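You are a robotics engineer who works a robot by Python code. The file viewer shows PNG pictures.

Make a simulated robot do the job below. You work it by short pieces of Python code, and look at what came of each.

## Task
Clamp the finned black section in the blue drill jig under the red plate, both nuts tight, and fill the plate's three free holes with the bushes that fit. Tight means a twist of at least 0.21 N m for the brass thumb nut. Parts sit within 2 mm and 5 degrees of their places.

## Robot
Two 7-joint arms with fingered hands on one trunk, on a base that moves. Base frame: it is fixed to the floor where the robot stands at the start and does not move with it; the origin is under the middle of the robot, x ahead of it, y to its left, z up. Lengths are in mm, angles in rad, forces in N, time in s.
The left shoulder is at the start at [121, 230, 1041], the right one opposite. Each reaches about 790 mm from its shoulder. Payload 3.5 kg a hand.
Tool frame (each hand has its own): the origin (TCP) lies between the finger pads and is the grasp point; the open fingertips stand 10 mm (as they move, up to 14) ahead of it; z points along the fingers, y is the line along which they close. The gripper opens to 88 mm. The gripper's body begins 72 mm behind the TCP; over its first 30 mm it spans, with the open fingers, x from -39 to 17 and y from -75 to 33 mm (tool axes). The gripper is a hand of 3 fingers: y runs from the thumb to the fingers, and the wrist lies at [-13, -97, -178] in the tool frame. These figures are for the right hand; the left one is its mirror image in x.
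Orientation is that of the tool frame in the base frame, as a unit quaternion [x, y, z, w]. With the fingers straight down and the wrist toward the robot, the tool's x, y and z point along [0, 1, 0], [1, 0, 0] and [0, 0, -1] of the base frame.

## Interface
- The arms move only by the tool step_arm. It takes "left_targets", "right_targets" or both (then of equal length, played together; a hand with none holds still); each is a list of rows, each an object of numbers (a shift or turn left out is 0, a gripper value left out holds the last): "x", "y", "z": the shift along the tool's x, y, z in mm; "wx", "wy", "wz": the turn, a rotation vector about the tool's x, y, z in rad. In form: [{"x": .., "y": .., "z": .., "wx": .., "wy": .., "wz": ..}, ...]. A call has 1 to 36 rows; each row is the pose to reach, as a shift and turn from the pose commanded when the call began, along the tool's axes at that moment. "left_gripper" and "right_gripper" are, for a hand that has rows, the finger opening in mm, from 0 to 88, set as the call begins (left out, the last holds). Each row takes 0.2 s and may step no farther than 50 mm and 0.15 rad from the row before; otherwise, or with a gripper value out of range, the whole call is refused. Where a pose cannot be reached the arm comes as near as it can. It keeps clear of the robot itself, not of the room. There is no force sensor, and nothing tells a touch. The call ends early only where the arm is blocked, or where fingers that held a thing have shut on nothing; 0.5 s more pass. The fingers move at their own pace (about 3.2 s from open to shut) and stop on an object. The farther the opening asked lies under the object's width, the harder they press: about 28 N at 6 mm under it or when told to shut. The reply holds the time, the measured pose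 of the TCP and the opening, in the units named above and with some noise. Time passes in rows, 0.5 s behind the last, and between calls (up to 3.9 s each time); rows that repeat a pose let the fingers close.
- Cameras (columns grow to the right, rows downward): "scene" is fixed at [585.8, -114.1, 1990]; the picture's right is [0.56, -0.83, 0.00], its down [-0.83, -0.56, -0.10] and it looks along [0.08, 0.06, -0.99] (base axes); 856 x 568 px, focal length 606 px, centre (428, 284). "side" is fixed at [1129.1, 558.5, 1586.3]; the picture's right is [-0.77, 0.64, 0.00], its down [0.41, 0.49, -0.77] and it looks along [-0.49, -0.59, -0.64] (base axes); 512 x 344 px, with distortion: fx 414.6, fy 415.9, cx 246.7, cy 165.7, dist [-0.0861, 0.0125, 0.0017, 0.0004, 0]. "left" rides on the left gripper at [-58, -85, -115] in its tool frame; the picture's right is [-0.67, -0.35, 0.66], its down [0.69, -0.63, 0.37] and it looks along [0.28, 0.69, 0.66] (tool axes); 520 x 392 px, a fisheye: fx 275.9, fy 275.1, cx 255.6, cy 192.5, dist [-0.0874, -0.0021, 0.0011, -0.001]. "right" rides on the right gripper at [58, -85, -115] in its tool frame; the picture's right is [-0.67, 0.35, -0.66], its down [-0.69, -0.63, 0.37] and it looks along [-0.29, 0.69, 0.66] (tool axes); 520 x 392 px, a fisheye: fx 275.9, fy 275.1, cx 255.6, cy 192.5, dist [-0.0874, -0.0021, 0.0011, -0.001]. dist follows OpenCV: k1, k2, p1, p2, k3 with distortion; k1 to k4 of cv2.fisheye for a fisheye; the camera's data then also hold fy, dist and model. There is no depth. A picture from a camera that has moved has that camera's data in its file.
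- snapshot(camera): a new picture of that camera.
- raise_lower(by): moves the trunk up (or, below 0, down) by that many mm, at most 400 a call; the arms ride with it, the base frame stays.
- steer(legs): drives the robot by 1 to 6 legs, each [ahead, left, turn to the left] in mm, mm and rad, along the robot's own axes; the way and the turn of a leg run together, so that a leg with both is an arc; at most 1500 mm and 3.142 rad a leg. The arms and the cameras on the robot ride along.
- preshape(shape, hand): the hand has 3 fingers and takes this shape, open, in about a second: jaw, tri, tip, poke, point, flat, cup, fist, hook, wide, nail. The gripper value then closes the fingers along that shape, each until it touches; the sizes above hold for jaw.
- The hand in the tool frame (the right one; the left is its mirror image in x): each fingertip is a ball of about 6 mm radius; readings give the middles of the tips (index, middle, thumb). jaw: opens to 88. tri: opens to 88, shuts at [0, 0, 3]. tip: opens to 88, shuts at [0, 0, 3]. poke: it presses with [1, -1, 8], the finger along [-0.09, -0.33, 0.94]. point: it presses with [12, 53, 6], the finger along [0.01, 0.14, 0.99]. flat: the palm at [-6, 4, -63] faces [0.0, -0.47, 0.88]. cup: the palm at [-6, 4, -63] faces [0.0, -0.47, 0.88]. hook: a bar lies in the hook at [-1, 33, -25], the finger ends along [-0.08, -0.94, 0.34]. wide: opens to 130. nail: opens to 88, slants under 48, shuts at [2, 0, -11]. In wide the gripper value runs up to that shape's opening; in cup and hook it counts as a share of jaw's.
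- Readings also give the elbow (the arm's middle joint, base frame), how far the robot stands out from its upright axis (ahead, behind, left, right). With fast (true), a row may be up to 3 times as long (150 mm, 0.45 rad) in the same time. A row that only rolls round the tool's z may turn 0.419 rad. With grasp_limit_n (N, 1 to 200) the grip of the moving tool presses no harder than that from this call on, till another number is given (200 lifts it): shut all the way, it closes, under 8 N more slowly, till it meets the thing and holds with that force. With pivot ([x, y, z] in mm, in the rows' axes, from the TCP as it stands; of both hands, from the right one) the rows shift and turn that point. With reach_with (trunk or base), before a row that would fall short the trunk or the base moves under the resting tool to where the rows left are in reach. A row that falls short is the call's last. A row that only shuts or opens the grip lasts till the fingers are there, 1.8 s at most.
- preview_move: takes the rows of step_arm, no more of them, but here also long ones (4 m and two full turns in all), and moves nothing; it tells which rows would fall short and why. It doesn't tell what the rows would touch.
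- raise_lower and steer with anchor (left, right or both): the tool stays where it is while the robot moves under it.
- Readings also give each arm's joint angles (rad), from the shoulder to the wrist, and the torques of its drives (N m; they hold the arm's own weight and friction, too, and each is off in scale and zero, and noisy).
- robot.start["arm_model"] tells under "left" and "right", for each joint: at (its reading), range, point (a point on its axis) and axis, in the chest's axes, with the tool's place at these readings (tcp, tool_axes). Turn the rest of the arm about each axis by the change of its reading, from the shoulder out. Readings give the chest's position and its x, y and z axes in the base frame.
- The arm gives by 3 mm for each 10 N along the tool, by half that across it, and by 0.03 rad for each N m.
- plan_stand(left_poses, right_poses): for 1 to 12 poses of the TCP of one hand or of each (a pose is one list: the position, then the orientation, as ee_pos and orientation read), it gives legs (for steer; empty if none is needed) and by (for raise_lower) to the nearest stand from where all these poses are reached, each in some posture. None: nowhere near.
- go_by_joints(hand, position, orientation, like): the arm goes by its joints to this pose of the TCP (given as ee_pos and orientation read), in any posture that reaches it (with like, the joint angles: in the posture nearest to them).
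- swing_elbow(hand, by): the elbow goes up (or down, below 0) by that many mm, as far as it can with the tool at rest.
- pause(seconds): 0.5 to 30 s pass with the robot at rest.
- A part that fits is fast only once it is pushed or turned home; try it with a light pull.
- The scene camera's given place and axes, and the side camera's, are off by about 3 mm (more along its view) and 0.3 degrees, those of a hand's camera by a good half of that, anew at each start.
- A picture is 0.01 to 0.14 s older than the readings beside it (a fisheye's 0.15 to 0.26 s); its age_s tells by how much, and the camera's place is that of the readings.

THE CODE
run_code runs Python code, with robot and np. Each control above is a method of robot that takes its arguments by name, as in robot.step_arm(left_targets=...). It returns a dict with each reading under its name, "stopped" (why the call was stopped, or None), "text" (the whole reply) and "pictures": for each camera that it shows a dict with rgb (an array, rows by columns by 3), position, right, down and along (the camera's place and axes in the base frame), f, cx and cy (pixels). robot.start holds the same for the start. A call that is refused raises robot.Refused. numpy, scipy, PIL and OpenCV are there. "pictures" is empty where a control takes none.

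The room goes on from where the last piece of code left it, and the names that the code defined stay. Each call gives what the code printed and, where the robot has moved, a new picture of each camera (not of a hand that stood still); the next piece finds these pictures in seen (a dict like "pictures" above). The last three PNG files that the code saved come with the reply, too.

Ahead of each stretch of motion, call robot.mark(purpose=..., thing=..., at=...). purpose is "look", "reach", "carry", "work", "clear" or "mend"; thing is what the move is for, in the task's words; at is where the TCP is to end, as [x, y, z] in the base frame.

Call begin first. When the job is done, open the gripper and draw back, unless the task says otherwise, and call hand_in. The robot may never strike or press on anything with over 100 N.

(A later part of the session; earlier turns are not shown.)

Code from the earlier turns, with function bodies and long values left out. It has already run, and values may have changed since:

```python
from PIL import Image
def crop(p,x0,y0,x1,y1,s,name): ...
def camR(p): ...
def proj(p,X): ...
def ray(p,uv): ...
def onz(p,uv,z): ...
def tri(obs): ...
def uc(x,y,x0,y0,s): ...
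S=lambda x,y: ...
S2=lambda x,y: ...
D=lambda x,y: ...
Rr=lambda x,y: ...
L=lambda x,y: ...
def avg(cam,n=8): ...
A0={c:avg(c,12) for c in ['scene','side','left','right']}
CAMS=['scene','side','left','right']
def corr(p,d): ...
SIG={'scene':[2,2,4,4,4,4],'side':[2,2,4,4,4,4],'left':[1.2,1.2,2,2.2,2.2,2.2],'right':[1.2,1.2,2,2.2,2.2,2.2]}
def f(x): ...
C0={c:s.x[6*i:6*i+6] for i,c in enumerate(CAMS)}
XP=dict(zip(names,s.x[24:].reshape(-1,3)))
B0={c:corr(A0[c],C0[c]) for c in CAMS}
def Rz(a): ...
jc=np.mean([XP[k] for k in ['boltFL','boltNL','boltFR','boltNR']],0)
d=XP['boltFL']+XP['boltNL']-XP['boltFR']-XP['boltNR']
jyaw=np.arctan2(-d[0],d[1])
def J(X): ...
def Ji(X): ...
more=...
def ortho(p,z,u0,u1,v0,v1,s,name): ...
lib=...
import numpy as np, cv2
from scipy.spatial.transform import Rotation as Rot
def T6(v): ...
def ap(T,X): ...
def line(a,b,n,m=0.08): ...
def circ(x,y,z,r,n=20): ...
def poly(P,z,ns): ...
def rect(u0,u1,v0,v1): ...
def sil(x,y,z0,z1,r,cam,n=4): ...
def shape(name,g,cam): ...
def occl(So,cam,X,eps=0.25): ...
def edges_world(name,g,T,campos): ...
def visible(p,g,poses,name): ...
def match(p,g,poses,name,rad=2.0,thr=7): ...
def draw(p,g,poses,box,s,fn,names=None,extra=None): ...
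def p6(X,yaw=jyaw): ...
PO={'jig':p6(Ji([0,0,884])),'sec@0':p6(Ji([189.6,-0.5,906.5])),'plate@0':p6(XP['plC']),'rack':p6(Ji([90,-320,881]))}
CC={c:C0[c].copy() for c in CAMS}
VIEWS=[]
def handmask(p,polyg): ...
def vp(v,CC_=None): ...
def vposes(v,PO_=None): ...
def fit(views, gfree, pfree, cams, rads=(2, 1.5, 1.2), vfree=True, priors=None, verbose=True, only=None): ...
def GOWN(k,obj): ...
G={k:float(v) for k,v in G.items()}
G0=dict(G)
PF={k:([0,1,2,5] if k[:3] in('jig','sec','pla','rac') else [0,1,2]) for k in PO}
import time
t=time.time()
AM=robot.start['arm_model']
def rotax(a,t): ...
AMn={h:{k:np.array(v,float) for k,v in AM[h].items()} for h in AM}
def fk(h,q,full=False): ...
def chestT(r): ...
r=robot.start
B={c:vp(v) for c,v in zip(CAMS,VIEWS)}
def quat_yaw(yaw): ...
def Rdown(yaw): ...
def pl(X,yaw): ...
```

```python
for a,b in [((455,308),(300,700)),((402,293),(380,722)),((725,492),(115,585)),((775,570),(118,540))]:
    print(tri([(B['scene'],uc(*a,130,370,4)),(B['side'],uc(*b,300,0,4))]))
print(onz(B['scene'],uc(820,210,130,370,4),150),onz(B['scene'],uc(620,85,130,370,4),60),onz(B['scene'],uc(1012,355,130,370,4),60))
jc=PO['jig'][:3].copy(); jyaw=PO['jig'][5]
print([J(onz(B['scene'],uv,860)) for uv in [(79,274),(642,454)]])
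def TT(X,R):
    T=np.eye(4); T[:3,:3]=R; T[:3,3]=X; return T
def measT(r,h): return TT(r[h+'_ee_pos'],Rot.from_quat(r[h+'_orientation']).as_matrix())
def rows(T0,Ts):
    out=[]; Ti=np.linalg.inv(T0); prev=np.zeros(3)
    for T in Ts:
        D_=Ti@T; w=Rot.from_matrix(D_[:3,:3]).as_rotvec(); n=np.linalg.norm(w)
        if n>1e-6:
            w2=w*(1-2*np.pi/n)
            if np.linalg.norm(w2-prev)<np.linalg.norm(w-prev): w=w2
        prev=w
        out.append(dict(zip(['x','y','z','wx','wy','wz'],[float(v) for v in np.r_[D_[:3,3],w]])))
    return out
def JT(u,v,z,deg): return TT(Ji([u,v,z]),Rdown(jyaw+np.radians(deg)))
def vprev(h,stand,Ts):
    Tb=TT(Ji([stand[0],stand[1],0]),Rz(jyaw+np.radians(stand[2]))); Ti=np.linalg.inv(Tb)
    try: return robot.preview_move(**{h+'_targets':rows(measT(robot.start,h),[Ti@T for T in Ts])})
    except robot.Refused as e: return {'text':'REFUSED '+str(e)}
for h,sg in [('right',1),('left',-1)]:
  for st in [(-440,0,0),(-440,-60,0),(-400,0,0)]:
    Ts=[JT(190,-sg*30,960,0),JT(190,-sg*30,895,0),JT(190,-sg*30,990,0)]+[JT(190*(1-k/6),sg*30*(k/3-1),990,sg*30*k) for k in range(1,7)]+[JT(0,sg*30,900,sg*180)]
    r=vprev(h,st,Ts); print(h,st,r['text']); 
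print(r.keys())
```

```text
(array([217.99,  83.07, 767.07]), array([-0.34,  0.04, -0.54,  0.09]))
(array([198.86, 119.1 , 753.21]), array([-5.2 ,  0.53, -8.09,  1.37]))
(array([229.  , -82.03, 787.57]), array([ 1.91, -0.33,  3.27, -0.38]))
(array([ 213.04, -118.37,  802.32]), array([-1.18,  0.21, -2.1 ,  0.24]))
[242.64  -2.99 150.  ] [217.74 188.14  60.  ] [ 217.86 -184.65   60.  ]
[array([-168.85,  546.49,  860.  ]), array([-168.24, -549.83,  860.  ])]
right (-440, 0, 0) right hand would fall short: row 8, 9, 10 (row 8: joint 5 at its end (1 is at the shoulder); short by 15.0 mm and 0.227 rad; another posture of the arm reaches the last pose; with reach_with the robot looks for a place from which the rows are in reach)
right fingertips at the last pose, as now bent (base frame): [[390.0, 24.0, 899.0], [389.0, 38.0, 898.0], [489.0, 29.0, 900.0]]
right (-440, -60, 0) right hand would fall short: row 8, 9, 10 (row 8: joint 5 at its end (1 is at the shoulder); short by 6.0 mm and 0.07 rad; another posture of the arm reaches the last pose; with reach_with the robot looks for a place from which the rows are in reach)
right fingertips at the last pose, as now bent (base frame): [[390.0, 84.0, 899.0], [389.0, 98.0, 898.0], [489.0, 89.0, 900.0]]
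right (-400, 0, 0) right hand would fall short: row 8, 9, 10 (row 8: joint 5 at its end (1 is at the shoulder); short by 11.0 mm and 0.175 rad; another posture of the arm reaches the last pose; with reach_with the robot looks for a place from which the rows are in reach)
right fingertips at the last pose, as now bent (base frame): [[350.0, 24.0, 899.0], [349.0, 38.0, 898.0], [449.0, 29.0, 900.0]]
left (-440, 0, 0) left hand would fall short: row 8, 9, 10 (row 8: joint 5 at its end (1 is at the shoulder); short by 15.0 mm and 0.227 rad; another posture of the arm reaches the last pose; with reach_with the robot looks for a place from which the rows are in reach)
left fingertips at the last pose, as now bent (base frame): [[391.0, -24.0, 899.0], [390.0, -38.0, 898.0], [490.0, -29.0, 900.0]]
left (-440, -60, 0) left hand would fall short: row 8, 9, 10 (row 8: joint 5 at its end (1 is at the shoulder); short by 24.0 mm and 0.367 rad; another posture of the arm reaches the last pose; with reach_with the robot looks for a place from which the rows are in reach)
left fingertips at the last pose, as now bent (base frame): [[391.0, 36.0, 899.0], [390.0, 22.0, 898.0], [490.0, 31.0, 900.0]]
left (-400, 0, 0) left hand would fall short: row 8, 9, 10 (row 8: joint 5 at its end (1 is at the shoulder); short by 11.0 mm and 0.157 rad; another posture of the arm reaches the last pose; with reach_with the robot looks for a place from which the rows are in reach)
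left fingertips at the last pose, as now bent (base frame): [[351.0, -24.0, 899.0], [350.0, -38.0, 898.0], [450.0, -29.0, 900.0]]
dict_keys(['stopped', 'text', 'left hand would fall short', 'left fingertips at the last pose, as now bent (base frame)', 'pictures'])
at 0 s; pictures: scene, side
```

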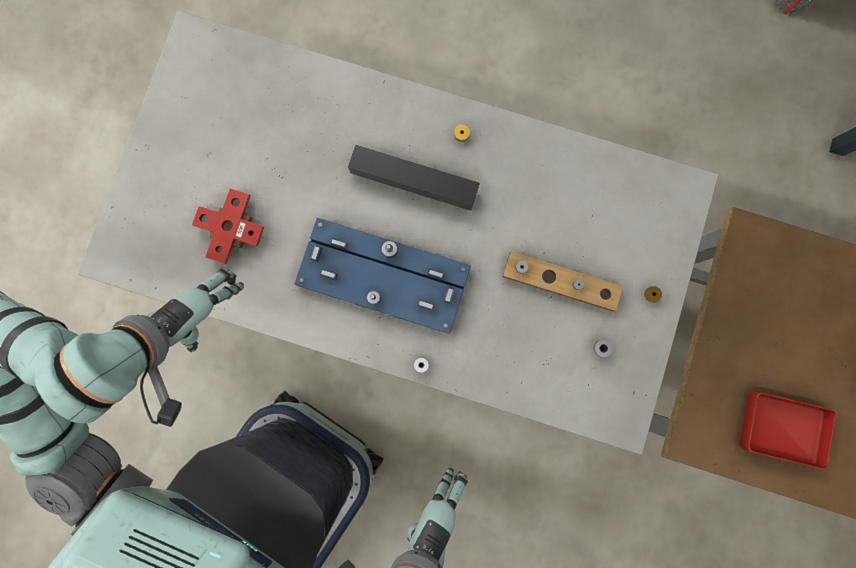

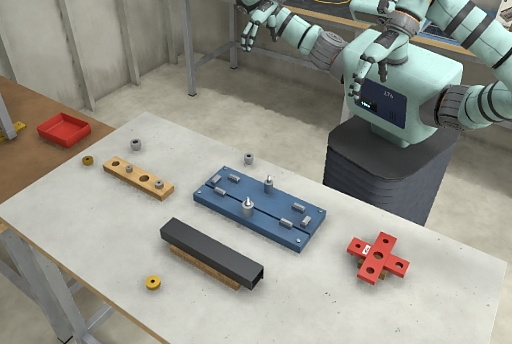

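```python
CH0=chestT(robot.start)
def logR(R):
    w=np.array([R[2,1]-R[1,2],R[0,2]-R[2,0],R[1,0]-R[0,1]])/2; s=np.linalg.norm(w); c=(np.trace(R)-1)/2
    return w if s<1e-9 else w/s*np.arctan2(s,c)
def jac(h,q):
    T,Ps,As=fk(h,q,True); return T,np.vstack([np.cross(As,T[:3,3]-Ps).T,As.T]),Ps
def ik(h,Tc,q,it=15,ns=0.02):
    lo,hi=AMn[h]['range'].T; q=q.copy()
    for i in range(it):
        T,Jm,_=jac(h,q); e=np.r_[(Tc[:3,3]-T[:3,3])/250,logR(Tc[:3,:3]@T[:3,:3].T)]; Jm[:3]/=250
        m=np.minimum(q-lo,hi-q); W=np.clip(m/0.25,0.03,1)
        Jw=Jm*W; Ji_=W[:,None]*(Jw.T@np.linalg.inv(Jw@Jw.T+1e-3*np.eye(6)))
        g=1/(q-lo+.1)**2-1/(hi-q+.1)**2
        dq=Ji_@e+((np.eye(7)-np.linalg.pinv(Jm)@Jm)@np.clip(g*ns,-.2,.2) if i<it-3 else 0)
        dq*=min(1,0.4/max(np.abs(dq).max(),1e-9)); q=np.clip(q+dq,lo+.01,hi-.01)
    T=fk(h,q); return q,np.linalg.norm(np.r_[(Tc[:3,3]-T[:3,3]),250*logR(Tc[:3,:3]@T[:3,:3].T)])
def chestAt(st):
    Tb=TT(Ji([st[0],st[1],st[3] if len(st)>3 else 0]),Rz(jyaw+np.radians(st[2]))); return Tb@CH0
def margin(h,q):
    lo,hi=AMn[h]['range'].T; return np.minimum(q-lo,hi-q)
rng=np.random.default_rng(0)
def sols(h,Tc,n=20):
    lo,hi=AMn[h]['range'].T; out=[]
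    for i in range(n):
        q,e=ik(h,Tc,lo+(hi-lo)*rng.uniform(.1,.9,7),50)
        if e<1 and not any(np.abs(q-o).max()<0.5 for o in out): out.append(q)
    return out
def follow(h,C,Ts,q):
    Ci=np.linalg.inv(C); Q=[];E=[]
    for T in Ts:
        q,e=ik(h,Ci@T,q,10); Q.append(q);E.append(e)
        if e>3: break
    return np.array(Q),np.array(E)
h='right'
t=time.time()
for st in [(-440,0,0,0),(-440,0,0,150),(-440,0,0,300)]:
    C=chestAt(st)
    for q in sols(h,np.linalg.inv(C)@JT(190,0,895,0)):
        for sg in (1,-1):
            Ts=[JT(190,0,990,0)]+[JT(190*(1-k/18),0,990,sg*10*k) for k in range(1,19)]+[JT(0,0,945,sg*180),JT(0,0,900,sg*180)]
            Q,E=follow(h,C,Ts,q); print(st,sg,len(E),round(E[-1],1),q,Q[-1],round(min(margin(h,x).min() for x in Q),2),J(ap(C,fk(h,q,True)[1][3])),J(ap(C,fk(h,Q[-1],True)[1][3])))
print(time.time()-t)
```

```text
(-440, 0, 0, 0) 1 15 25.3 [ 2.1   0.68 -1.58  1.52  1.65 -1.45  1.83] [ 1.84  0.67 -0.91  1.36  2.85 -2.07 -0.45] 0.01 [ -26.25 -270.43 1115.96] [ -18.29 -289.33 1056.59]
(-440, 0, 0, 0) -1 9 30.1 [ 2.1   0.68 -1.58  1.52  1.65 -1.45  1.83] [ 2.69  0.31 -2.19  1.21  2.85 -2.02  2.99] 0.01 [ -26.25 -270.43 1115.96] [-107.32 -131.48 1234.22]
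(-440, 0, 0, 0) 1 6 38.1 [ 2.18  0.68 -1.69  1.52 -2.23  1.36 -2.09] [ 2.42  0.97 -1.81  1.65 -1.44  0.86 -2.99] 0.01 [ -31.09 -264.42 1133.66] [ -84.48 -333.44 1202.91]
(-440, 0, 0, 0) -1 21 0.0 [ 2.18  0.68 -1.69  1.52 -2.23  1.36 -2.09] [ 2.12  0.6  -1.57  1.43 -1.31  2.01  0.53] 0.23 [ -31.09 -264.42 1133.66] [ -23.56 -245.43 1114.39]
(-440, 0, 0, 0) 1 15 25.3 [ 1.4   0.14 -0.35  1.5   1.08 -2.4   1.6 ] [ 1.84  0.67 -0.91  1.36  2.85 -2.07 -0.45] 0.01 [ -47.01 -186.77  892.15] [ -18.2  -289.1  1056.06]
(-440, 0, 0, 0) -1 9 30.1 [ 1.4   0.14 -0.35  1.5   1.08 -2.4   1.6 ] [ 2.69  0.31 -2.19  1.21  2.85 -2.02  2.99] 0.01 [ -47.01 -186.77  892.15] [-107.32 -131.48 1234.22]
(-440, 0, 0, 0) 1 10 24.5 [ 1.35 -0.11 -0.08  1.49  2.04  2.4   2.64] [ 1.52  0.16 -0.03  1.5   2.85  2.85  1.34] 0.01 [ -75.52 -129.76  871.78] [ -30.15 -190.88  932.49]
(-440, 0, 0, 0) -1 5 30.4 [ 1.35 -0.11 -0.08  1.49  2.04  2.4   2.64] [ 1.69 -0.39  0.32  1.32  0.81  2.85  2.48] 0.01 [ -75.52 -129.76  871.78] [-93.24 -41.1  953.52]
(-440, 0, 0, 150) 1 7 10.2 [ 2.01  0.53 -1.9   1.46 -2.38  1.1  -1.75] [ 2.23  0.84 -1.97  1.73 -1.49  0.48 -2.99] 0.01 [ -14.   -236.91 1216.8 ] [ -46.58 -312.33 1298.33]
(-440, 0, 0, 150) -1 21 0.0 [ 2.01  0.53 -1.9   1.46 -2.38  1.1  -1.75] [ 1.81  0.49 -1.58  1.38 -1.5   1.82  0.58] 0.56 [ -14.   -236.91 1216.8 ] [ -12.3  -239.33 1161.65]
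(-440, 0, 0, 150) 1 19 24.6 [ 1.15  0.18 -0.55  1.44  0.75 -1.9   1.43] [ 1.84  0.59 -1.36  1.46  2.85 -2.01 -1.18] 0.01 [ -84.16 -217.72  977.34] [ -13.36 -263.48 1186.31]
(-440, 0, 0, 150) -1 7 34.2 [ 1.15  0.18 -0.55  1.44  0.75 -1.9   1.43] [ 1.27 -0.39  0.02  1.34  0.3  -2.85  2.43] 0.01 [ -84.16 -217.72  977.34] [-127.    -65.8  1007.48]
(-440, 0, 0, 150) 1 19 24.6 [ 1.54  0.52 -1.23  1.46  1.16 -1.59  1.81] [ 1.84  0.59 -1.36  1.46  2.85 -2.   -1.18] 0.01 [ -25.71 -273.37 1094.58] [ -13.36 -263.47 1186.32]
(-440, 0, 0, 150) -1 10 37.5 [ 1.54  0.52 -1.23  1.46  1.16 -1.59  1.81] [ 2.56  0.11 -2.41  1.27  2.85 -1.64  2.99] 0.01 [ -25.71 -273.37 1094.58] [ -87.72  -88.81 1326.42]
(-440, 0, 0, 150) 1 2 18.0 [ 1.21  0.26 -0.67  1.45  2.79  1.87 -2.82] [ 1.33  0.35 -0.62  1.6   2.85  2.07 -2.99] 0.01 [ -70.71 -235.14  994.05] [ -46.49 -248.38 1034.8 ]
(-440, 0, 0, 150) -1 7 10.3 [ 1.21  0.26 -0.67  1.45  2.79  1.87 -2.82] [ 1.81  0.35 -1.24  1.36  2.85  2.85 -2.15] 0.01 [ -70.71 -235.14  994.05] [ -14.42 -198.17 1159.74]
(-440, 0, 0, 300) 1 8 46.5 [ 1.75  0.29 -2.07  1.11 -2.48  0.87 -1.55] [ 1.85  0.76 -1.9   1.59 -1.85  0.36 -2.99] 0.01 [ -21.23 -193.81 1264.13] [ -23.68 -316.59 1340.14]
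(-440, 0, 0, 300) -1 21 0.0 [ 1.75  0.29 -2.07  1.11 -2.48  0.87 -1.55] [ 1.53  0.28 -1.62  1.02 -1.66  1.73  0.42] 0.47 [ -21.23 -193.81 1264.13] [ -36.37 -204.51 1210.18]
(-440, 0, 0, 300) 1 21 0.0 [ 1.29  0.32 -1.23  1.12  0.76 -1.26  1.66] [ 1.3   0.23 -1.16  1.02  2.27 -2.11 -1.41] 0.35 [ -62.15 -239.39 1156.73] [ -65.44 -211.86 1153.45]
(-440, 0, 0, 300) -1 10 52.3 [ 1.29  0.32 -1.23  1.12  0.76 -1.26  1.66] [ 1.12 -0.39  0.06  1.02  0.22 -2.73  2.99] 0.01 [ -62.15 -239.39 1156.73] [-147.31  -78.08 1125.53]
(-440, 0, 0, 300) 1 21 0.0 [ 1.02  0.11 -0.65  1.1   0.4  -1.36  1.28] [ 1.29  0.23 -1.16  1.02  2.27 -2.11 -1.41] 0.35 [-117.61 -206.94 1093.32] [ -65.68 -211.81 1153.09]
(-440, 0, 0, 300) -1 10 52.3 [ 1.02  0.11 -0.65  1.1   0.4  -1.36  1.28] [ 1.12 -0.39  0.06  1.02  0.22 -2.73  2.99] 0.01 [-117.61 -206.94 1093.32] [-147.31  -78.08 1125.53]
(-440, 0, 0, 300) 1 3 25.2 [ 0.97  0.03 -0.49  1.1   2.66  1.35 -2.74] [ 1.01  0.25 -0.62  1.52  2.85  1.59 -2.99] 0.01 [-132.69 -189.95 1083.34] [-110.91 -248.42 1097.71]
(-440, 0, 0, 300) -1 11 10.0 [ 0.97  0.03 -0.49  1.1   2.66  1.35 -2.74] [ 1.55  0.09 -1.23  0.95  2.85  2.85 -1.57] 0.01 [-132.69 -189.95 1083.34] [ -46.8  -149.57 1213.16]
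1.1329593658447266
at 0 s; pictures: none, as the robot has not moved
```

```python
Q0={h:np.array(robot.start[h+'_joint angles']) for h in ['left','right']}
qn=np.array([1.54,0.52,-1.23,1.46,1.16,-1.59,1.81])
def reach(h,C,T):
    q,e=ik(h,np.linalg.inv(C)@T,qn,40); return (round(margin(h,q).min(),2) if e<1 else -round(e))
for dz in (100,170,240,300):
  for v0,hd in [(0,0),(-60,0),(-120,0),(0,15),(-60,15),(-120,15),(-60,-15)]:
    st=(-445,v0,hd,dz); C=chestAt(st); out=[]
    for h,sg in (('right',1),('left',-1)):
        q,e=ik(h,np.linalg.inv(C)@JT(190,-30*sg,895,0),qn,40)
        Ts=[JT(190,-30*sg,975,0)]+[JT(190*(1-k/18),sg*30*(k/9-1),985,sg*10*k) for k in range(1,19)]+[JT(0,30*sg,945,sg*180),JT(0,30*sg,900,sg*180)]
        Q,E=follow(h,C,Ts,q); out.append((len(E),round(min(margin(h,x).min() for x in Q),2)))
    print(st,out,'nut1',[reach('right',C,JT(305,-59,872,a)) for a in (0,20)],[reach('left',C,JT(305,-59,872,a)) for a in (0,-20)],'nut2',reach('right',C,JT(118,-487,872,0)),'plate',[reach('left',C,JT(0,300,886,a)) for a in (0,-45,-90)])
for z in (1250,1400,1500,1600):
  for x in (600,700,750,800):
    print(x,z,robot.plan_stand(right_poses=[pl([x,-230,z],0)])['text'].replace('\n',' '))
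```

```text
(-445, 0, 0, 100) [(18, np.float64(0.01)), (18, np.float64(0.01))] nut1 [np.float64(0.82), np.float64(0.81)] [-77, -6] nut2 0.85 plate [np.float64(0.04), np.float64(0.27), np.float64(0.36)]
(-445, -60, 0, 100) [(18, np.float64(0.01)), (17, np.float64(0.01))] nut1 [np.float64(0.57), np.float64(0.6)] [np.float64(0.58), np.float64(0.61)] nut2 0.7 plate [np.float64(0.14), np.float64(0.39), np.float64(0.2)]
(-445, -120, 0, 100) [(19, np.float64(0.01)), (16, np.float64(0.01))] nut1 [-12, -7] [np.float64(0.83), np.float64(0.82)] nut2 0.58 plate [np.float64(0.27), np.float64(0.28), np.float64(0.18)]
(-445, 0, 15, 100) [(18, np.float64(0.01)), (17, np.float64(0.01))] nut1 [np.float64(1.16), np.float64(1.18)] [-72, -87] nut2 0.36 plate [np.float64(0.25), np.float64(0.46), np.float64(0.48)]
(-445, -60, 15, 100) [(19, np.float64(0.01)), (17, np.float64(0.01))] nut1 [np.float64(1.16), np.float64(1.21)] [-122, -121] nut2 0.42 plate [np.float64(0.32), np.float64(0.57), np.float64(0.39)]
(-445, -120, 15, 100) [(19, np.float64(0.01)), (16, np.float64(0.01))] nut1 [np.float64(0.99), np.float64(1.06)] [-36, -44] nut2 0.44 plate [np.float64(0.42), np.float64(0.7), np.float64(0.33)]
(-445, -60, -15, 100) [(17, np.float64(0.06)), (17, np.float64(0.01))] nut1 [-115, -117] [np.float64(1.17), np.float64(1.21)] nut2 0.92 plate [np.float64(0.05), np.float64(0.19), np.float64(0.06)]
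(-445, 0, 0, 170) [(21, np.float64(0.02)), (21, np.float64(0.02))] nut1 [np.float64(0.66), np.float64(0.65)] [-61, -18] nut2 0.94 plate [np.float64(0.13), np.float64(0.34), np.float64(0.48)]
(-445, -60, 0, 170) [(21, np.float64(0.05)), (21, np.float64(0.01))] nut1 [-1, np.float64(0.27)] [np.float64(0.16), np.float64(0.31)] nut2 0.78 plate [np.float64(0.22), np.float64(0.47), np.float64(0.38)]
(-445, -120, 0, 170) [(21, np.float64(0.14)), (19, np.float64(0.01))] nut1 [-43, -18] [np.float64(0.67), np.float64(0.65)] nut2 0.66 plate [np.float64(0.35), np.float64(0.27), np.float64(0.27)]
(-445, 0, 15, 170) [(21, np.float64(0.08)), (19, np.float64(0.01))] nut1 [np.float64(1.22), np.float64(1.2)] [-86, -93] nut2 0.61 plate [np.float64(0.33), np.float64(0.54), np.float64(0.58)]
(-445, -60, 15, 170) [(21, np.float64(0.1)), (19, np.float64(0.01))] nut1 [np.float64(1.09), np.float64(1.1)] [-64, -72] nut2 0.61 plate [np.float64(0.4), np.float64(0.64), np.float64(0.5)]
(-445, -120, 15, 170) [(21, np.float64(0.14)), (18, np.float64(0.01))] nut1 [np.float64(0.9), np.float64(0.94)] [-42, -44] nut2 0.53 plate [np.float64(0.5), np.float64(0.78), np.float64(0.44)]
(-445, -60, -15, 170) [(17, np.float64(0.02)), (21, np.float64(0.05))] nut1 [-64, -71] [np.float64(1.09), np.float64(1.11)] nut2 1.01 plate [np.float64(0.14), np.float64(0.4), np.float64(0.01)]
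(-445, 0, 0, 240) [(21, np.float64(0.21)), (21, np.float64(0.21))] nut1 [-3, -4] [-40, -49] nut2 1.08 plate [np.float64(0.28), np.float64(0.47), np.float64(0.57)]
(-445, -60, 0, 240) [(21, np.float64(0.26)), (21, np.float64(0.18))] nut1 [-106, -18] [-87, -19] nut2 0.92 plate [np.float64(0.36), np.float64(0.38), np.float64(0.48)]
(-445, -120, 0, 240) [(21, np.float64(0.01)), (21, np.float64(0.17))] nut1 [-52, -55] [-2, -3] nut2 0.8 plate [np.float64(0.48), np.float64(0.66), np.float64(0.44)]
(-445, 0, 15, 240) [(21, np.float64(0.26)), (21, np.float64(0.02))] nut1 [np.float64(1.05), np.float64(1.03)] [-104, -110] nut2 0.83 plate [np.float64(0.47), np.float64(0.66), np.float64(0.66)]
(-445, -60, 15, 240) [(21, np.float64(0.28)), (21, np.float64(0.13))] nut1 [np.float64(0.9), np.float64(0.91)] [-89, -92] nut2 0.81 plate [np.float64(0.53), np.float64(0.77), np.float64(0.59)]
(-445, -120, 15, 240) [(21, np.float64(0.32)), (21, np.float64(0.1))] nut1 [np.float64(0.65), np.float64(0.71)] [-74, -91] nut2 0.66 plate [np.float64(0.63), np.float64(0.82), np.float64(0.54)]
(-445, -60, -15, 240) [(16, np.float64(0.04)), (21, np.float64(0.24))] nut1 [-90, -98] [np.float64(0.91), np.float64(0.92)] nut2 1.16 plate [np.float64(0.28), -18, np.float64(0.52)]
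(-445, 0, 0, 300) [(21, np.float64(0.38)), (21, np.float64(0.37))] nut1 [-38, -44] [-69, -69] nut2 0.98 plate [np.float64(0.44), np.float64(0.63), np.float64(0.64)]
(-445, -60, 0, 300) [(21, np.float64(0.14)), (21, np.float64(0.34))] nut1 [-125, -58] [-41, -55] nut2 1.09 plate [np.float64(0.52), np.float64(0.7), np.float64(0.57)]
(-445, -120, 0, 300) [(19, np.float64(0.05)), (21, np.float64(0.32))] nut1 [-76, -74] [-57, -44] nut2 0.96 plate [np.float64(0.64), np.float64(0.72), np.float64(0.54)]
(-445, 0, 15, 300) [(21, np.float64(0.41)), (20, np.float64(0.02))] nut1 [np.float64(0.81), np.float64(0.78)] [-141, -135] nut2 1.02 plate [np.float64(0.63), np.float64(0.82), np.float64(0.72)]
(-445, -60, 15, 300) [(21, np.float64(0.43)), (21, np.float64(0.09))] nut1 [np.float64(0.61), np.float64(0.62)] [-129, -113] nut2 0.97 plate [np.float64(0.68), np.float64(0.38), np.float64(0.66)]
(-445, -120, 15, 300) [(21, np.float64(0.46)), (21, np.float64(0.29))] nut1 [-7, -3] [-96, -111] nut2 0.83 plate [np.float64(0.78), np.float64(0.84), np.float64(0.63)]
(-445, -60, -15, 300) [(1, np.float64(0.01)), (21, np.float64(0.39))] nut1 [-130, -113] [np.float64(0.62), np.float64(0.63)] nut2 1.13 plate [np.float64(0.45), np.float64(0.72), np.float64(0.82)]
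600 1250 legs: [[75.0, 0.0, 0.0]] by: 100.0
700 1250 legs: [[150.0, 0.0, 0.0]] by: 100.0
750 1250 legs: [[225.0, 0.0, 0.0]] by: 100.0
800 1250 legs: [[225.0, 0.0, 0.0]] by: 200.0
600 1400 legs: [[75.0, 0.0, 0.0]] by: 300.0
700 1400 legs: [[150.0, 0.0, 0.0]] by: 300.0
750 1400 legs: [[225.0, 0.0, 0.0]] by: 300.0
800 1400 legs: [[300.0, 0.0, 0.0]] by: 200.0
600 1500 legs: [[150.0, 0.0, 0.0]] by: 300.0
700 1500 legs: [[225.0, 0.0, 0.0]] by: 300.0
750 1500 legs: [[300.0, 0.0, 0.0]] by: 300.0
800 1500 legs: [[300.0, 0.0, 0.0], [0.0, 0.0, 0.262]] by: 300.0
600 1600 legs: [[300.0, 0.0, 0.0]] by: 300.0
700 1600 legs: [[300.0, 0.0, 0.0], [0.0, 0.0, 0.262]] by: 300.0
750 1600 legs: [[375.0, -150.0, 0.0], [0.0, 0.0, 0.262]] by: 300.0
800 1600 legs: [[300.0, -75.0, 0.0], [0.0, 0.0, 0.524]] by: 300.0
at 0 s; pictures: scene, side
```

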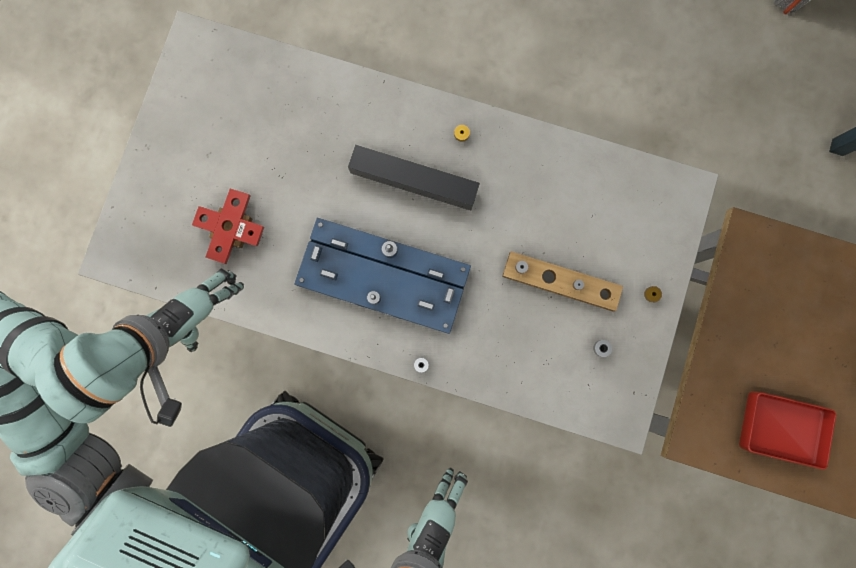

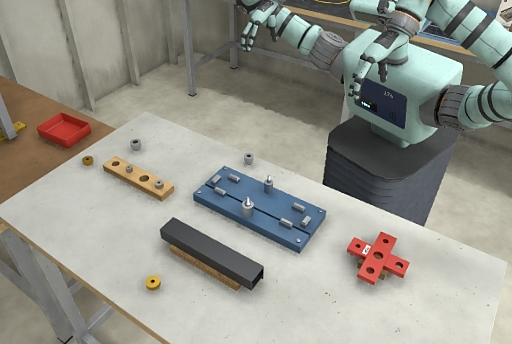

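```python
def mark(p,t,X): robot.mark(purpose=p,thing=t,at=[float(round(x,1)) for x in X])
mark('reach','finned black section',Ji([190,-30,895]))
r=robot.raise_lower(by=250,anchor='both'); print(r['text']); LAST=r
```

```text
time: 4.3
left_ee_pos: [460.6, 149.0, 1180.8]
left_orientation: [0.706, 0.708, -0.001, -0.002]
left_opening: 87.6
left_shape: jaw
left_fingertips: [[-5.1, 49.4, 2.2], [9.2, 49.9, 2.9], [1.0, -49.5, 0.5]]
left_joint angles: [1.639, 1.161, -1.363, 2.128, 1.637, -1.583, 1.878]
left_joint torques: [12.36, 3.66, 6.03, -1.03, -0.21, 0.08, 0.05]
left_elbow: [257.4, 429.0, 1382.3]
right_ee_pos: [406.2, -238.4, 1125.9]
right_orientation: [0.707, 0.707, -0.001, -0.001]
right_opening: 87.5
right_shape: jaw
right_fingertips: [[5.3, 49.3, 2.1], [-9.1, 49.9, 2.9], [-0.3, -50.4, 0.8]]
right_joint angles: [1.086, 1.44, -0.979, 2.377, 1.47, -1.555, 1.745]
right_joint torques: [8.52, 5.97, 5.53, -0.4, -0.25, -0.02, 0.05]
right_elbow: [172.9, -503.2, 1316.9]
trunk travel left (down, up): [-361.0, 93.0]
robot x, y, heading: [-0.9, 4.2, -0.003]
stands out: [524.0, 230.0, 495.0, 569.0]
chest position: [-18.3, -1.0, 1285.8]
chest axes: [[0.9996, 0.0, -0.0271], [0.0, 1.0, 0.0004], [0.0271, -0.0004, 0.9996]]
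at 4 s; pictures: scene, side
```

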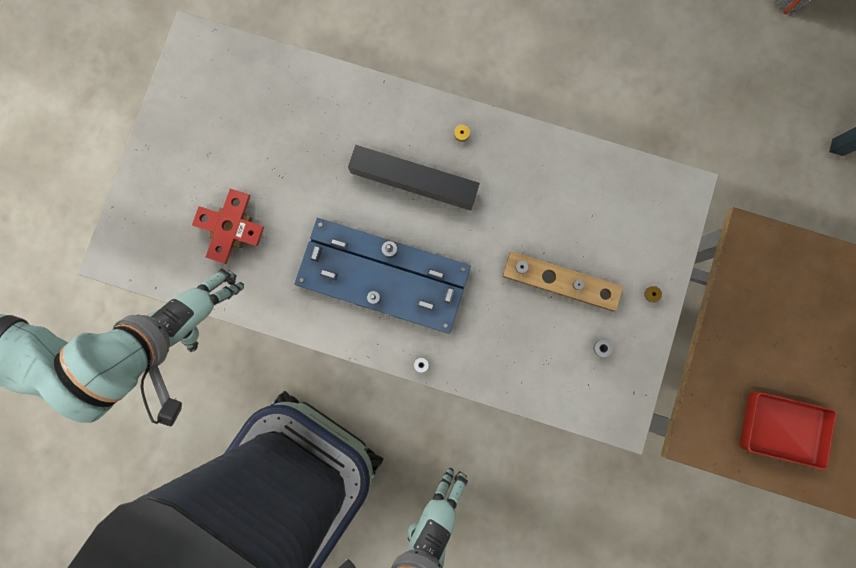

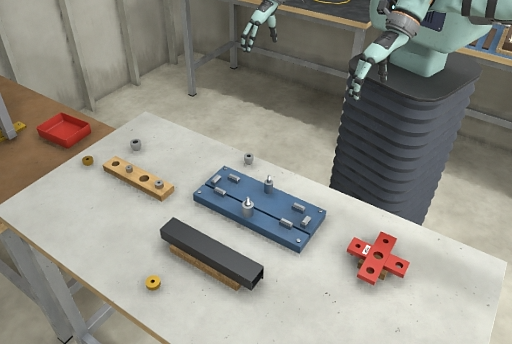

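```python
A1={c:avg(c,6) for c in CAMS}
crop(A1['scene'],60,370,410,568,4,'a.png'); crop(A1['side'],300,0,512,240,4,'b.png')
a=cv2.resize(A1['right']['rgb'],None,fx=1.8,fy=1.8,interpolation=cv2.INTER_CUBIC); b=cv2.resize(A1['left']['rgb'],None,fx=1.8,fy=1.8,interpolation=cv2.INTER_CUBIC)
Image.fromarray(np.hstack([b,a])).save('c.png')
CHlow=CH0.copy(); CH0=chestT(LAST)
qn=np.array([1.1,0.4,-1.23,1.2,1.0,-1.4,1.7])
def reach(h,C,T):
    q,e=ik(h,np.linalg.inv(C)@T,qn,40); return (float(round(margin(h,q).min(),2)) if e<1 else -round(e))
for u0 in (-400,-370,-340):
  for v0,hd in [(60,0),(0,0),(-60,0),(60,15),(0,15),(-60,15)]:
    st=(u0,v0,hd,0); C=chestAt(st); out=[]
    for h,sg in (('right',1),):
        q,e=ik(h,np.linalg.inv(C)@JT(190,-30*sg,895,0),qn,40)
        Ts=[JT(190,-30*sg,975,0)]+[JT(190*(1-k/18),sg*30*(k/9-1),985,sg*10*k) for k in range(1,19)]+[JT(0,30*sg,945,sg*180),JT(0,30*sg,900,sg*180)]
        Q,E=follow(h,C,Ts,q); out.append((round(e),len(E),float(round(min(margin(h,x).min() for x in Q),2))))
    print(st,out,'nut1',[reach('right',C,JT(305,-59,872,a)) for a in (0,20)],'nut2',reach('right',C,JT(118,-487,872,0)),'plate',[reach('left',C,JT(0,300,886,a)) for a in (0,-45,-90)])
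```

```text
(-400, 60, 0, 0) [(0, 21, 0.24)] nut1 [-54, -43] nut2 0.81 plate [0.47, 0.62, 0.72]
(-400, 0, 0, 0) [(0, 21, 0.29)] nut1 [-50, -67] nut2 1.1 plate [0.5, 0.7, 0.63]
(-400, -60, 0, 0) [(0, 20, 0.1)] nut1 [-85, -100] nut2 1.2 plate [0.57, 0.43, 0.57]
(-400, 60, 15, 0) [(0, 21, 0.29)] nut1 [0.61, 0.53] nut2 0.82 plate [0.68, 0.87, 0.74]
(-400, 0, 15, 0) [(0, 21, 0.31)] nut1 [0.35, 0.28] nut2 1.03 plate [0.72, 0.94, 0.68]
(-400, -60, 15, 0) [(0, 21, 0.35)] nut1 [-15, -14] nut2 0.98 plate [0.79, 0.93, 0.65]
(-370, 60, 0, 0) [(0, 21, 0.26)] nut1 [-16, -69] nut2 0.98 plate [0.37, 0.52, 0.74]
(-370, 0, 0, 0) [(0, 21, 0.3)] nut1 [-34, -46] nut2 1.19 plate [0.41, 0.6, 0.63]
(-370, -60, 0, 0) [(0, 21, 0.07)] nut1 [-44, -58] nut2 1.06 plate [0.48, 0.47, 0.55]
(-370, 60, 15, 0) [(0, 21, 0.32)] nut1 [0.91, 0.87] nut2 1.0 plate [0.57, 0.74, 0.75]
(-370, 0, 15, 0) [(0, 21, 0.34)] nut1 [0.79, 0.77] nut2 0.98 plate [0.61, 0.82, 0.67]
(-370, -60, 15, 0) [(0, 21, 0.37)] nut1 [0.53, 0.57] nut2 0.87 plate [0.68, 0.94, 0.62]
(-340, 60, 0, 0) [(0, 21, 0.3)] nut1 [0.56, 0.49] nut2 0.52 plate [0.29, 0.43, 0.69]
(-340, 0, 0, 0) [(0, 21, 0.32)] nut1 [-2, -2] nut2 1.1 plate [0.32, 0.51, 0.64]
(-340, -60, 0, 0) [(0, 21, 0.27)] nut1 [-21, -19] nut2 0.94 plate [0.4, 0.56, 0.54]
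(-340, 60, 15, 0) [(0, 21, 0.37)] nut1 [1.13, 1.09] nut2 0.97 plate [0.47, 0.63, 0.77]
(-340, 0, 15, 0) [(0, 21, 0.38)] nut1 [0.98, 1.02] nut2 0.94 plate [0.51, 0.71, 0.68]
(-340, -60, 15, 0) [(0, 21, 0.39)] nut1 [0.81, 0.88] nut2 0.77 plate [0.58, 0.83, 0.61]
at 4 s; pictures: a.png, b.png, c.png
```

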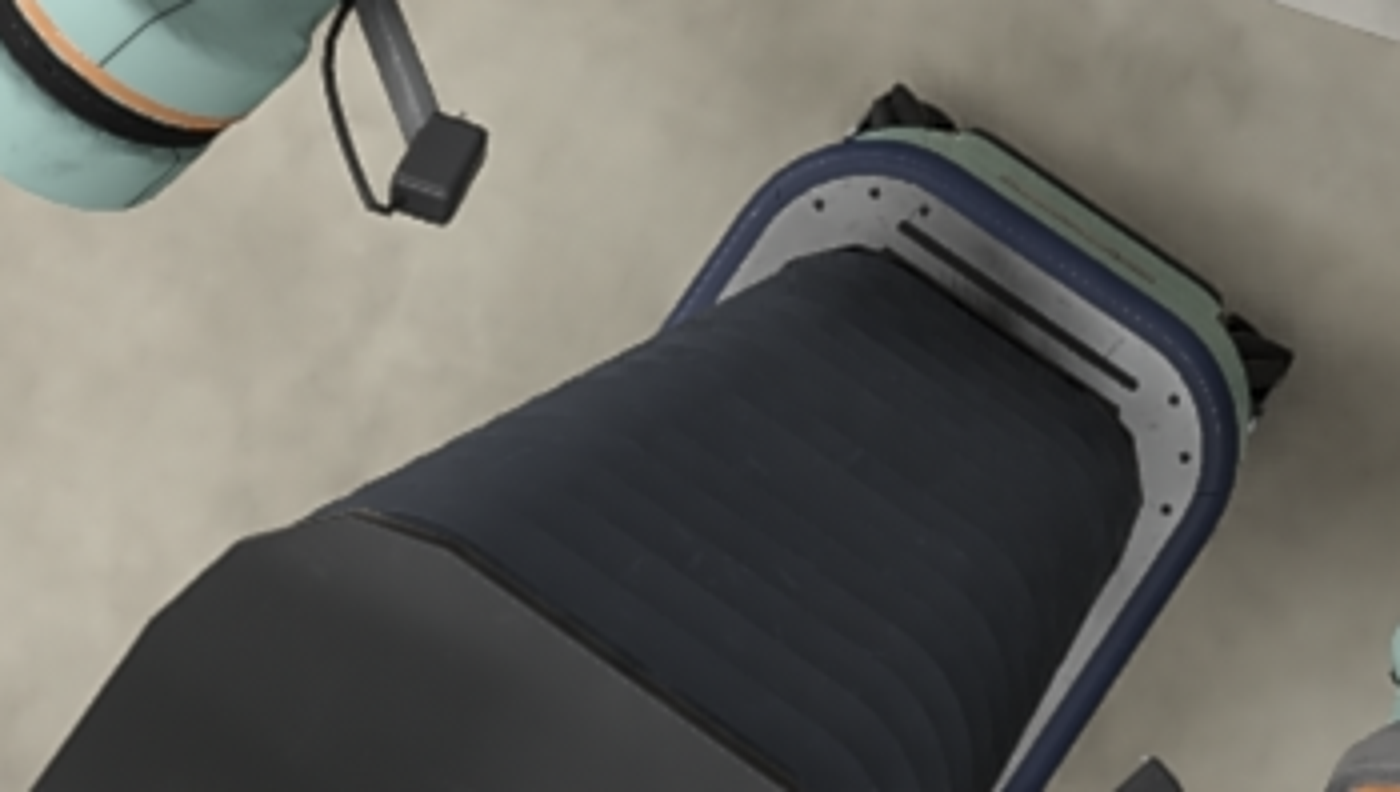

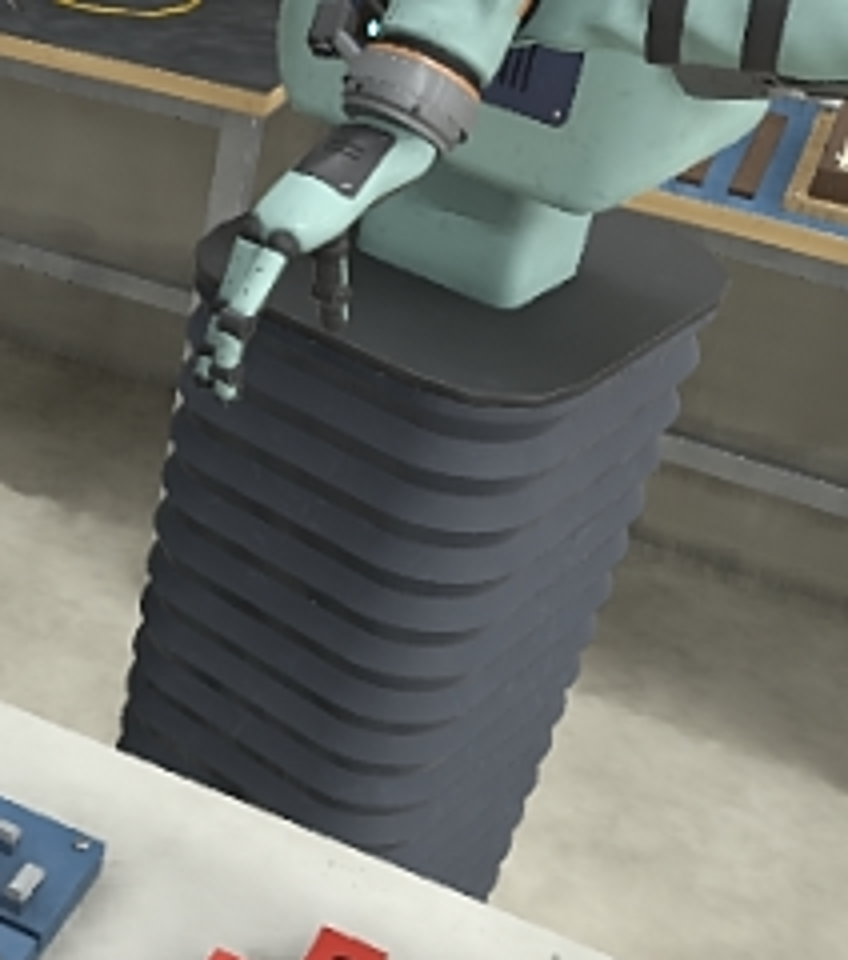

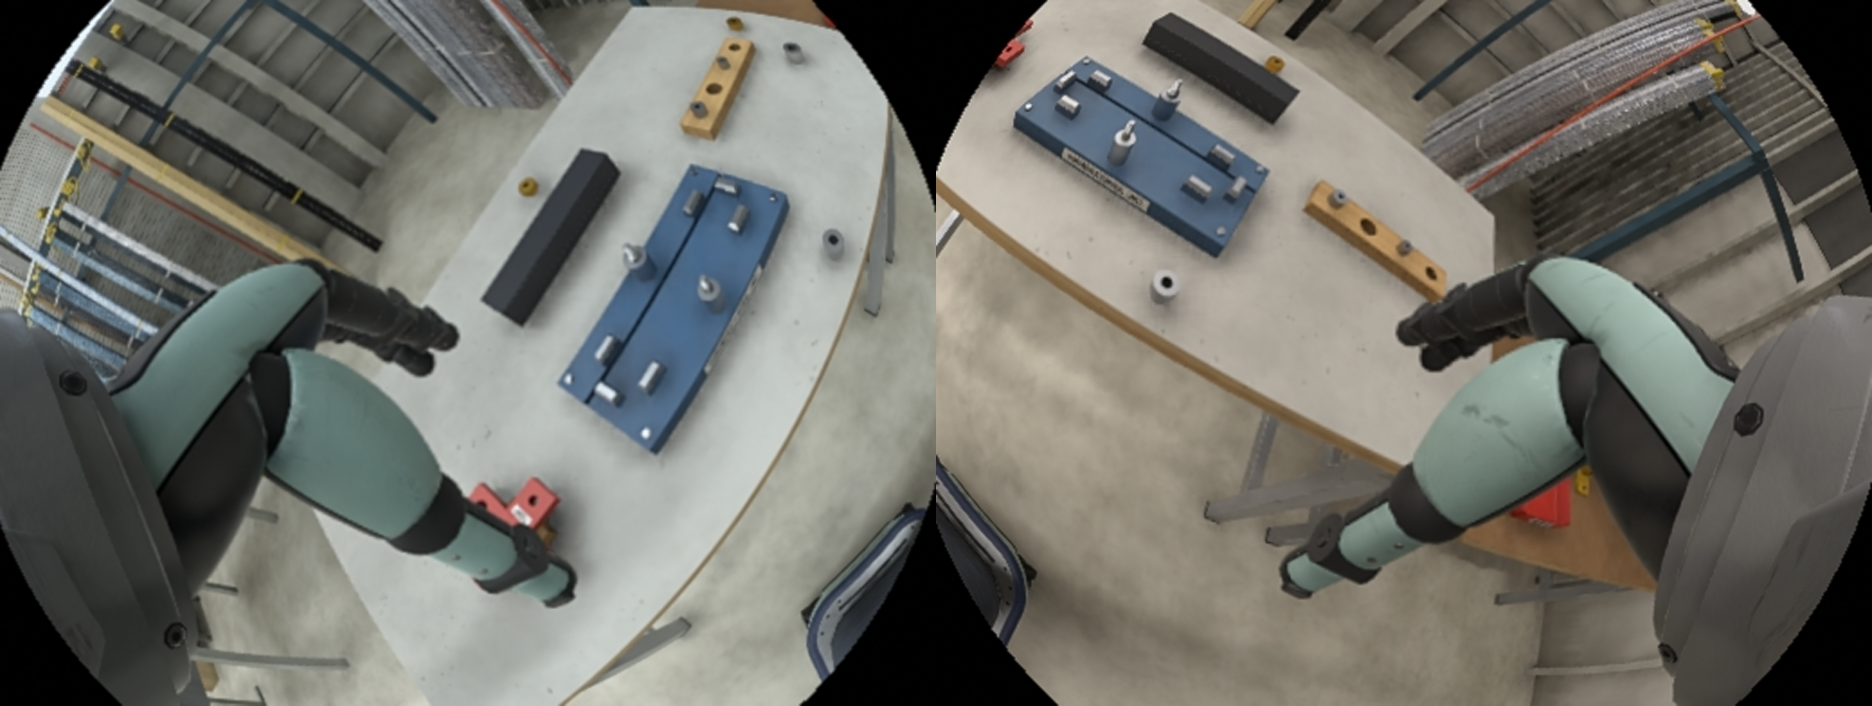

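```python
for a,b in [((450,548),(450,395)),((355,515),(535,400))]:
    print(tri([(B['scene'],uc(*a,60,370,4)),(B['side'],uc(*b,300,0,4))]))
print(onz(B['scene'],uc(885,250,60,370,4),280),onz(B['scene'],uc(1120,410,60,370,4),280))
def yawrange(h,C,u,v,z):
    q,e=ik(h,np.linalg.inv(C)@JT(u,v,z,40 if h=='right' else -40),qn,40); a0=40 if h=='right' else -40; res=[]
    for sg in (-1,1):
        Q,E=follow(h,C,[JT(u,v,z,a0+sg*10*k) for k in range(1,30)],q)
        n=0
        for x,e in zip(Q,E):
            if e>1 or margin(h,x).min()<0.12 or abs(x[5])<0.35: break
            n+=1
        res.append(a0+sg*10*n)
    return res
for st in [(-390,0,15,0),(-390,30,15,0),(-395,0,20,0),(-395,30,20,0),(-400,0,25,0),(-400,-30,25,0)]:
    C=chestAt(st); h='right'; sg=1
    q,e=ik(h,np.linalg.inv(C)@JT(190,-30*sg,895,0),qn,40)
    Ts=[JT(190,-30*sg,975,0)]+[JT(190*(1-k/18),sg*30*(k/9-1),985,sg*10*k) for k in range(1,19)]+[JT(0,30*sg,945,sg*180),JT(0,30*sg,900,sg*180)]
    Q,E=follow(h,C,Ts,q)
    print(st,len(E),float(round(min(margin(h,x).min() for x in Q),2)),'nut1',reach('right',C,JT(305,-59,870,10)),'nut2',[reach('right',C,JT(118,-487,870,a)) for a in (0,-30)],[yawrange(h,C,u,0,935) for h in ('right','left') for u in (46,-46)])
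```

```text
(array([ 150.48,   87.13, 1007.37]), array([-2.99,  0.15, -5.38,  1.21]))
(array([ 140.05,  128.19, 1014.18]), array([ -6.23,   0.17, -11.04,   2.68]))
[161.76  97.37 280.  ] [163.53 -99.1  280.  ]
(-390, 0, 15, 0) 21 0.32 nut1 0.55 nut2 [1.02, 1.0] [[-50, 310], [-40, 330], [-130, 50], [-300, 40]]
(-390, 30, 15, 0) 21 0.31 nut1 0.65 nut2 [1.02, 1.07] [[-50, 310], [-40, 330], [-120, 40], [-180, 30]]
(-395, 0, 20, 0) 21 0.33 nut1 0.75 nut2 [0.97, 0.97] [[-50, 310], [-40, 330], [-110, 50], [-170, 40]]
(-395, 30, 20, 0) 21 0.32 nut1 0.81 nut2 [0.98, 0.98] [[-50, 310], [-40, 330], [-100, 30], [-160, 30]]
(-400, 0, 25, 0) 21 0.34 nut1 0.89 nut2 [0.96, 0.83] [[-50, 320], [-40, 330], [-100, 30], [-150, 40]]
(-400, -30, 25, 0) 21 0.35 nut1 0.82 nut2 [0.93, 0.8] [[-50, 320], [-30, 330], [-100, 50], [-160, 40]]
at 4 s; pictures: none, as the robot has not moved
```

```python
d=Ji([-398,10,0])[:2]; th=jyaw+np.radians(20)
leg=(Rz(-th/2)[:2,:2]@d)*(th/2)/np.sin(th/2); print(d,leg,th)
mark('reach','finned black section',Ji([190,-30,895]))
r=robot.steer(legs=[[float(leg[0]),float(leg[1]),float(th)]]); print(r['text']); LAST=r
print(J([*r['robot x, y, heading'][:2],0]),J(r['left_ee_pos']),J(r['right_ee_pos']))
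```

```text
[262.44 -70.19] [ 231.45 -150.79] 0.6321950727457774
time: 7.0
left_ee_pos: [532.4, 327.6, 1181.7]
left_orientation: [0.445, 0.896, -0.001, -0.001]
left_opening: 87.6
left_shape: jaw
left_fingertips: [[-5.1, 49.4, 2.2], [9.2, 49.9, 2.9], [1.0, -49.5, 0.5]]
left_joint angles: [1.642, 1.161, -1.361, 2.128, 1.641, -1.585, 1.878]
left_joint torques: [12.15, 3.55, 6.05, -0.99, -0.23, 0.11, 0.07]
left_elbow: [197.9, 424.9, 1383.8]
right_ee_pos: [722.7, -12.9, 1126.5]
right_orientation: [0.445, 0.896, -0.002, -0.001]
right_opening: 87.5
right_shape: jaw
right_fingertips: [[5.3, 49.3, 2.1], [-9.1, 49.9, 2.9], [-0.3, -50.4, 0.8]]
right_joint angles: [1.087, 1.442, -0.979, 2.381, 1.473, -1.557, 1.747]
right_joint torques: [8.48, 5.97, 5.24, -0.59, -0.32, 0.0, 0.05]
right_elbow: [696.5, -363.7, 1317.8]
trunk travel left (down, up): [-360.0, 94.0]
robot x, y, heading: [256.1, -67.7, 0.652]
stands out: [525.0, 260.0, 494.0, 569.0]
chest position: [239.7, -79.8, 1284.4]
chest axes: [[0.7956, 0.6051, -0.0283], [-0.6053, 0.796, 0.0007], [0.023, 0.0165, 0.9996]]
[-403.39   14.16    0.  ] [ -27.66  316.53 1181.7 ] [  59.94  -63.57 1126.5 ]
at 7 s; pictures: scene, right, left, side
```

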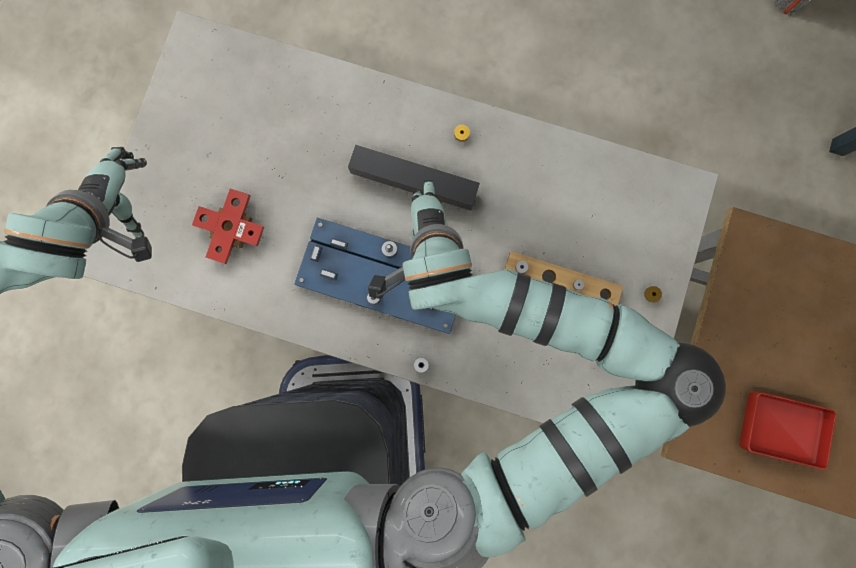

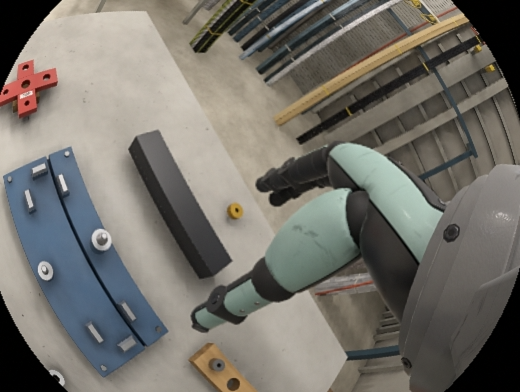

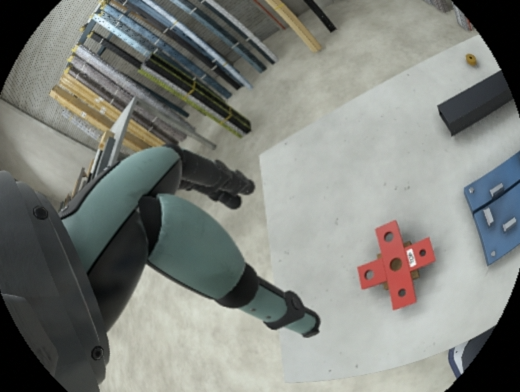

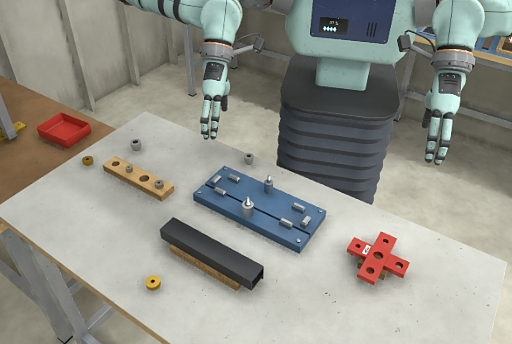

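```python
A2={c:avg(c,16) for c in CAMS}
MASK0={h:A0[h]['mask'] for h in ('left','right')}
for h in ('left','right'):
    A2[h]['mask']=MASK0[h]; A1[h]['mask']=MASK0[h]
V2=[dict(p=A2[h],objs=list(PO),d=np.zeros(6)) for h in ('left','right')]
draw(vp(V2[0]),G,vposes(V2[0]),(330,40,520,330),4,'a.png')
draw(vp(V2[1]),G,vposes(V2[1]),(0,50,280,392),4,'b.png')
for r in (robot.start,LAST):
  for h in ('left','right'):
    T=measT(r,h); p=r['pictures'][h] if r['pictures'] else A2[h]; print(h,ap(np.linalg.inv(T),p['position']),(camR(p)@T[:3,:3]).round(4).tolist())
```

```text
left [ -58.43  -83.93 -115.5 ] [[-0.6674, -0.3501, 0.6572], [0.6886, -0.6261, 0.3658], [0.2835, 0.6967, 0.659]]
right [  56.3  -84.4 -115.4] [[-0.671, 0.3491, -0.6541], [-0.6847, -0.6302, 0.366], [-0.2844, 0.6935, 0.6619]]
left [ -57.96  -85.26 -116.42] [[-0.6707, -0.3476, 0.6552], [0.684, -0.6315, 0.3651], [0.2869, 0.6931, 0.6614]]
right [  58.08  -85.37 -117.12] [[-0.6689, 0.3498, -0.6559], [-0.6868, -0.6284, 0.3652], [-0.2845, 0.6948, 0.6606]]
at 7 s; pictures: a.png, b.png
```

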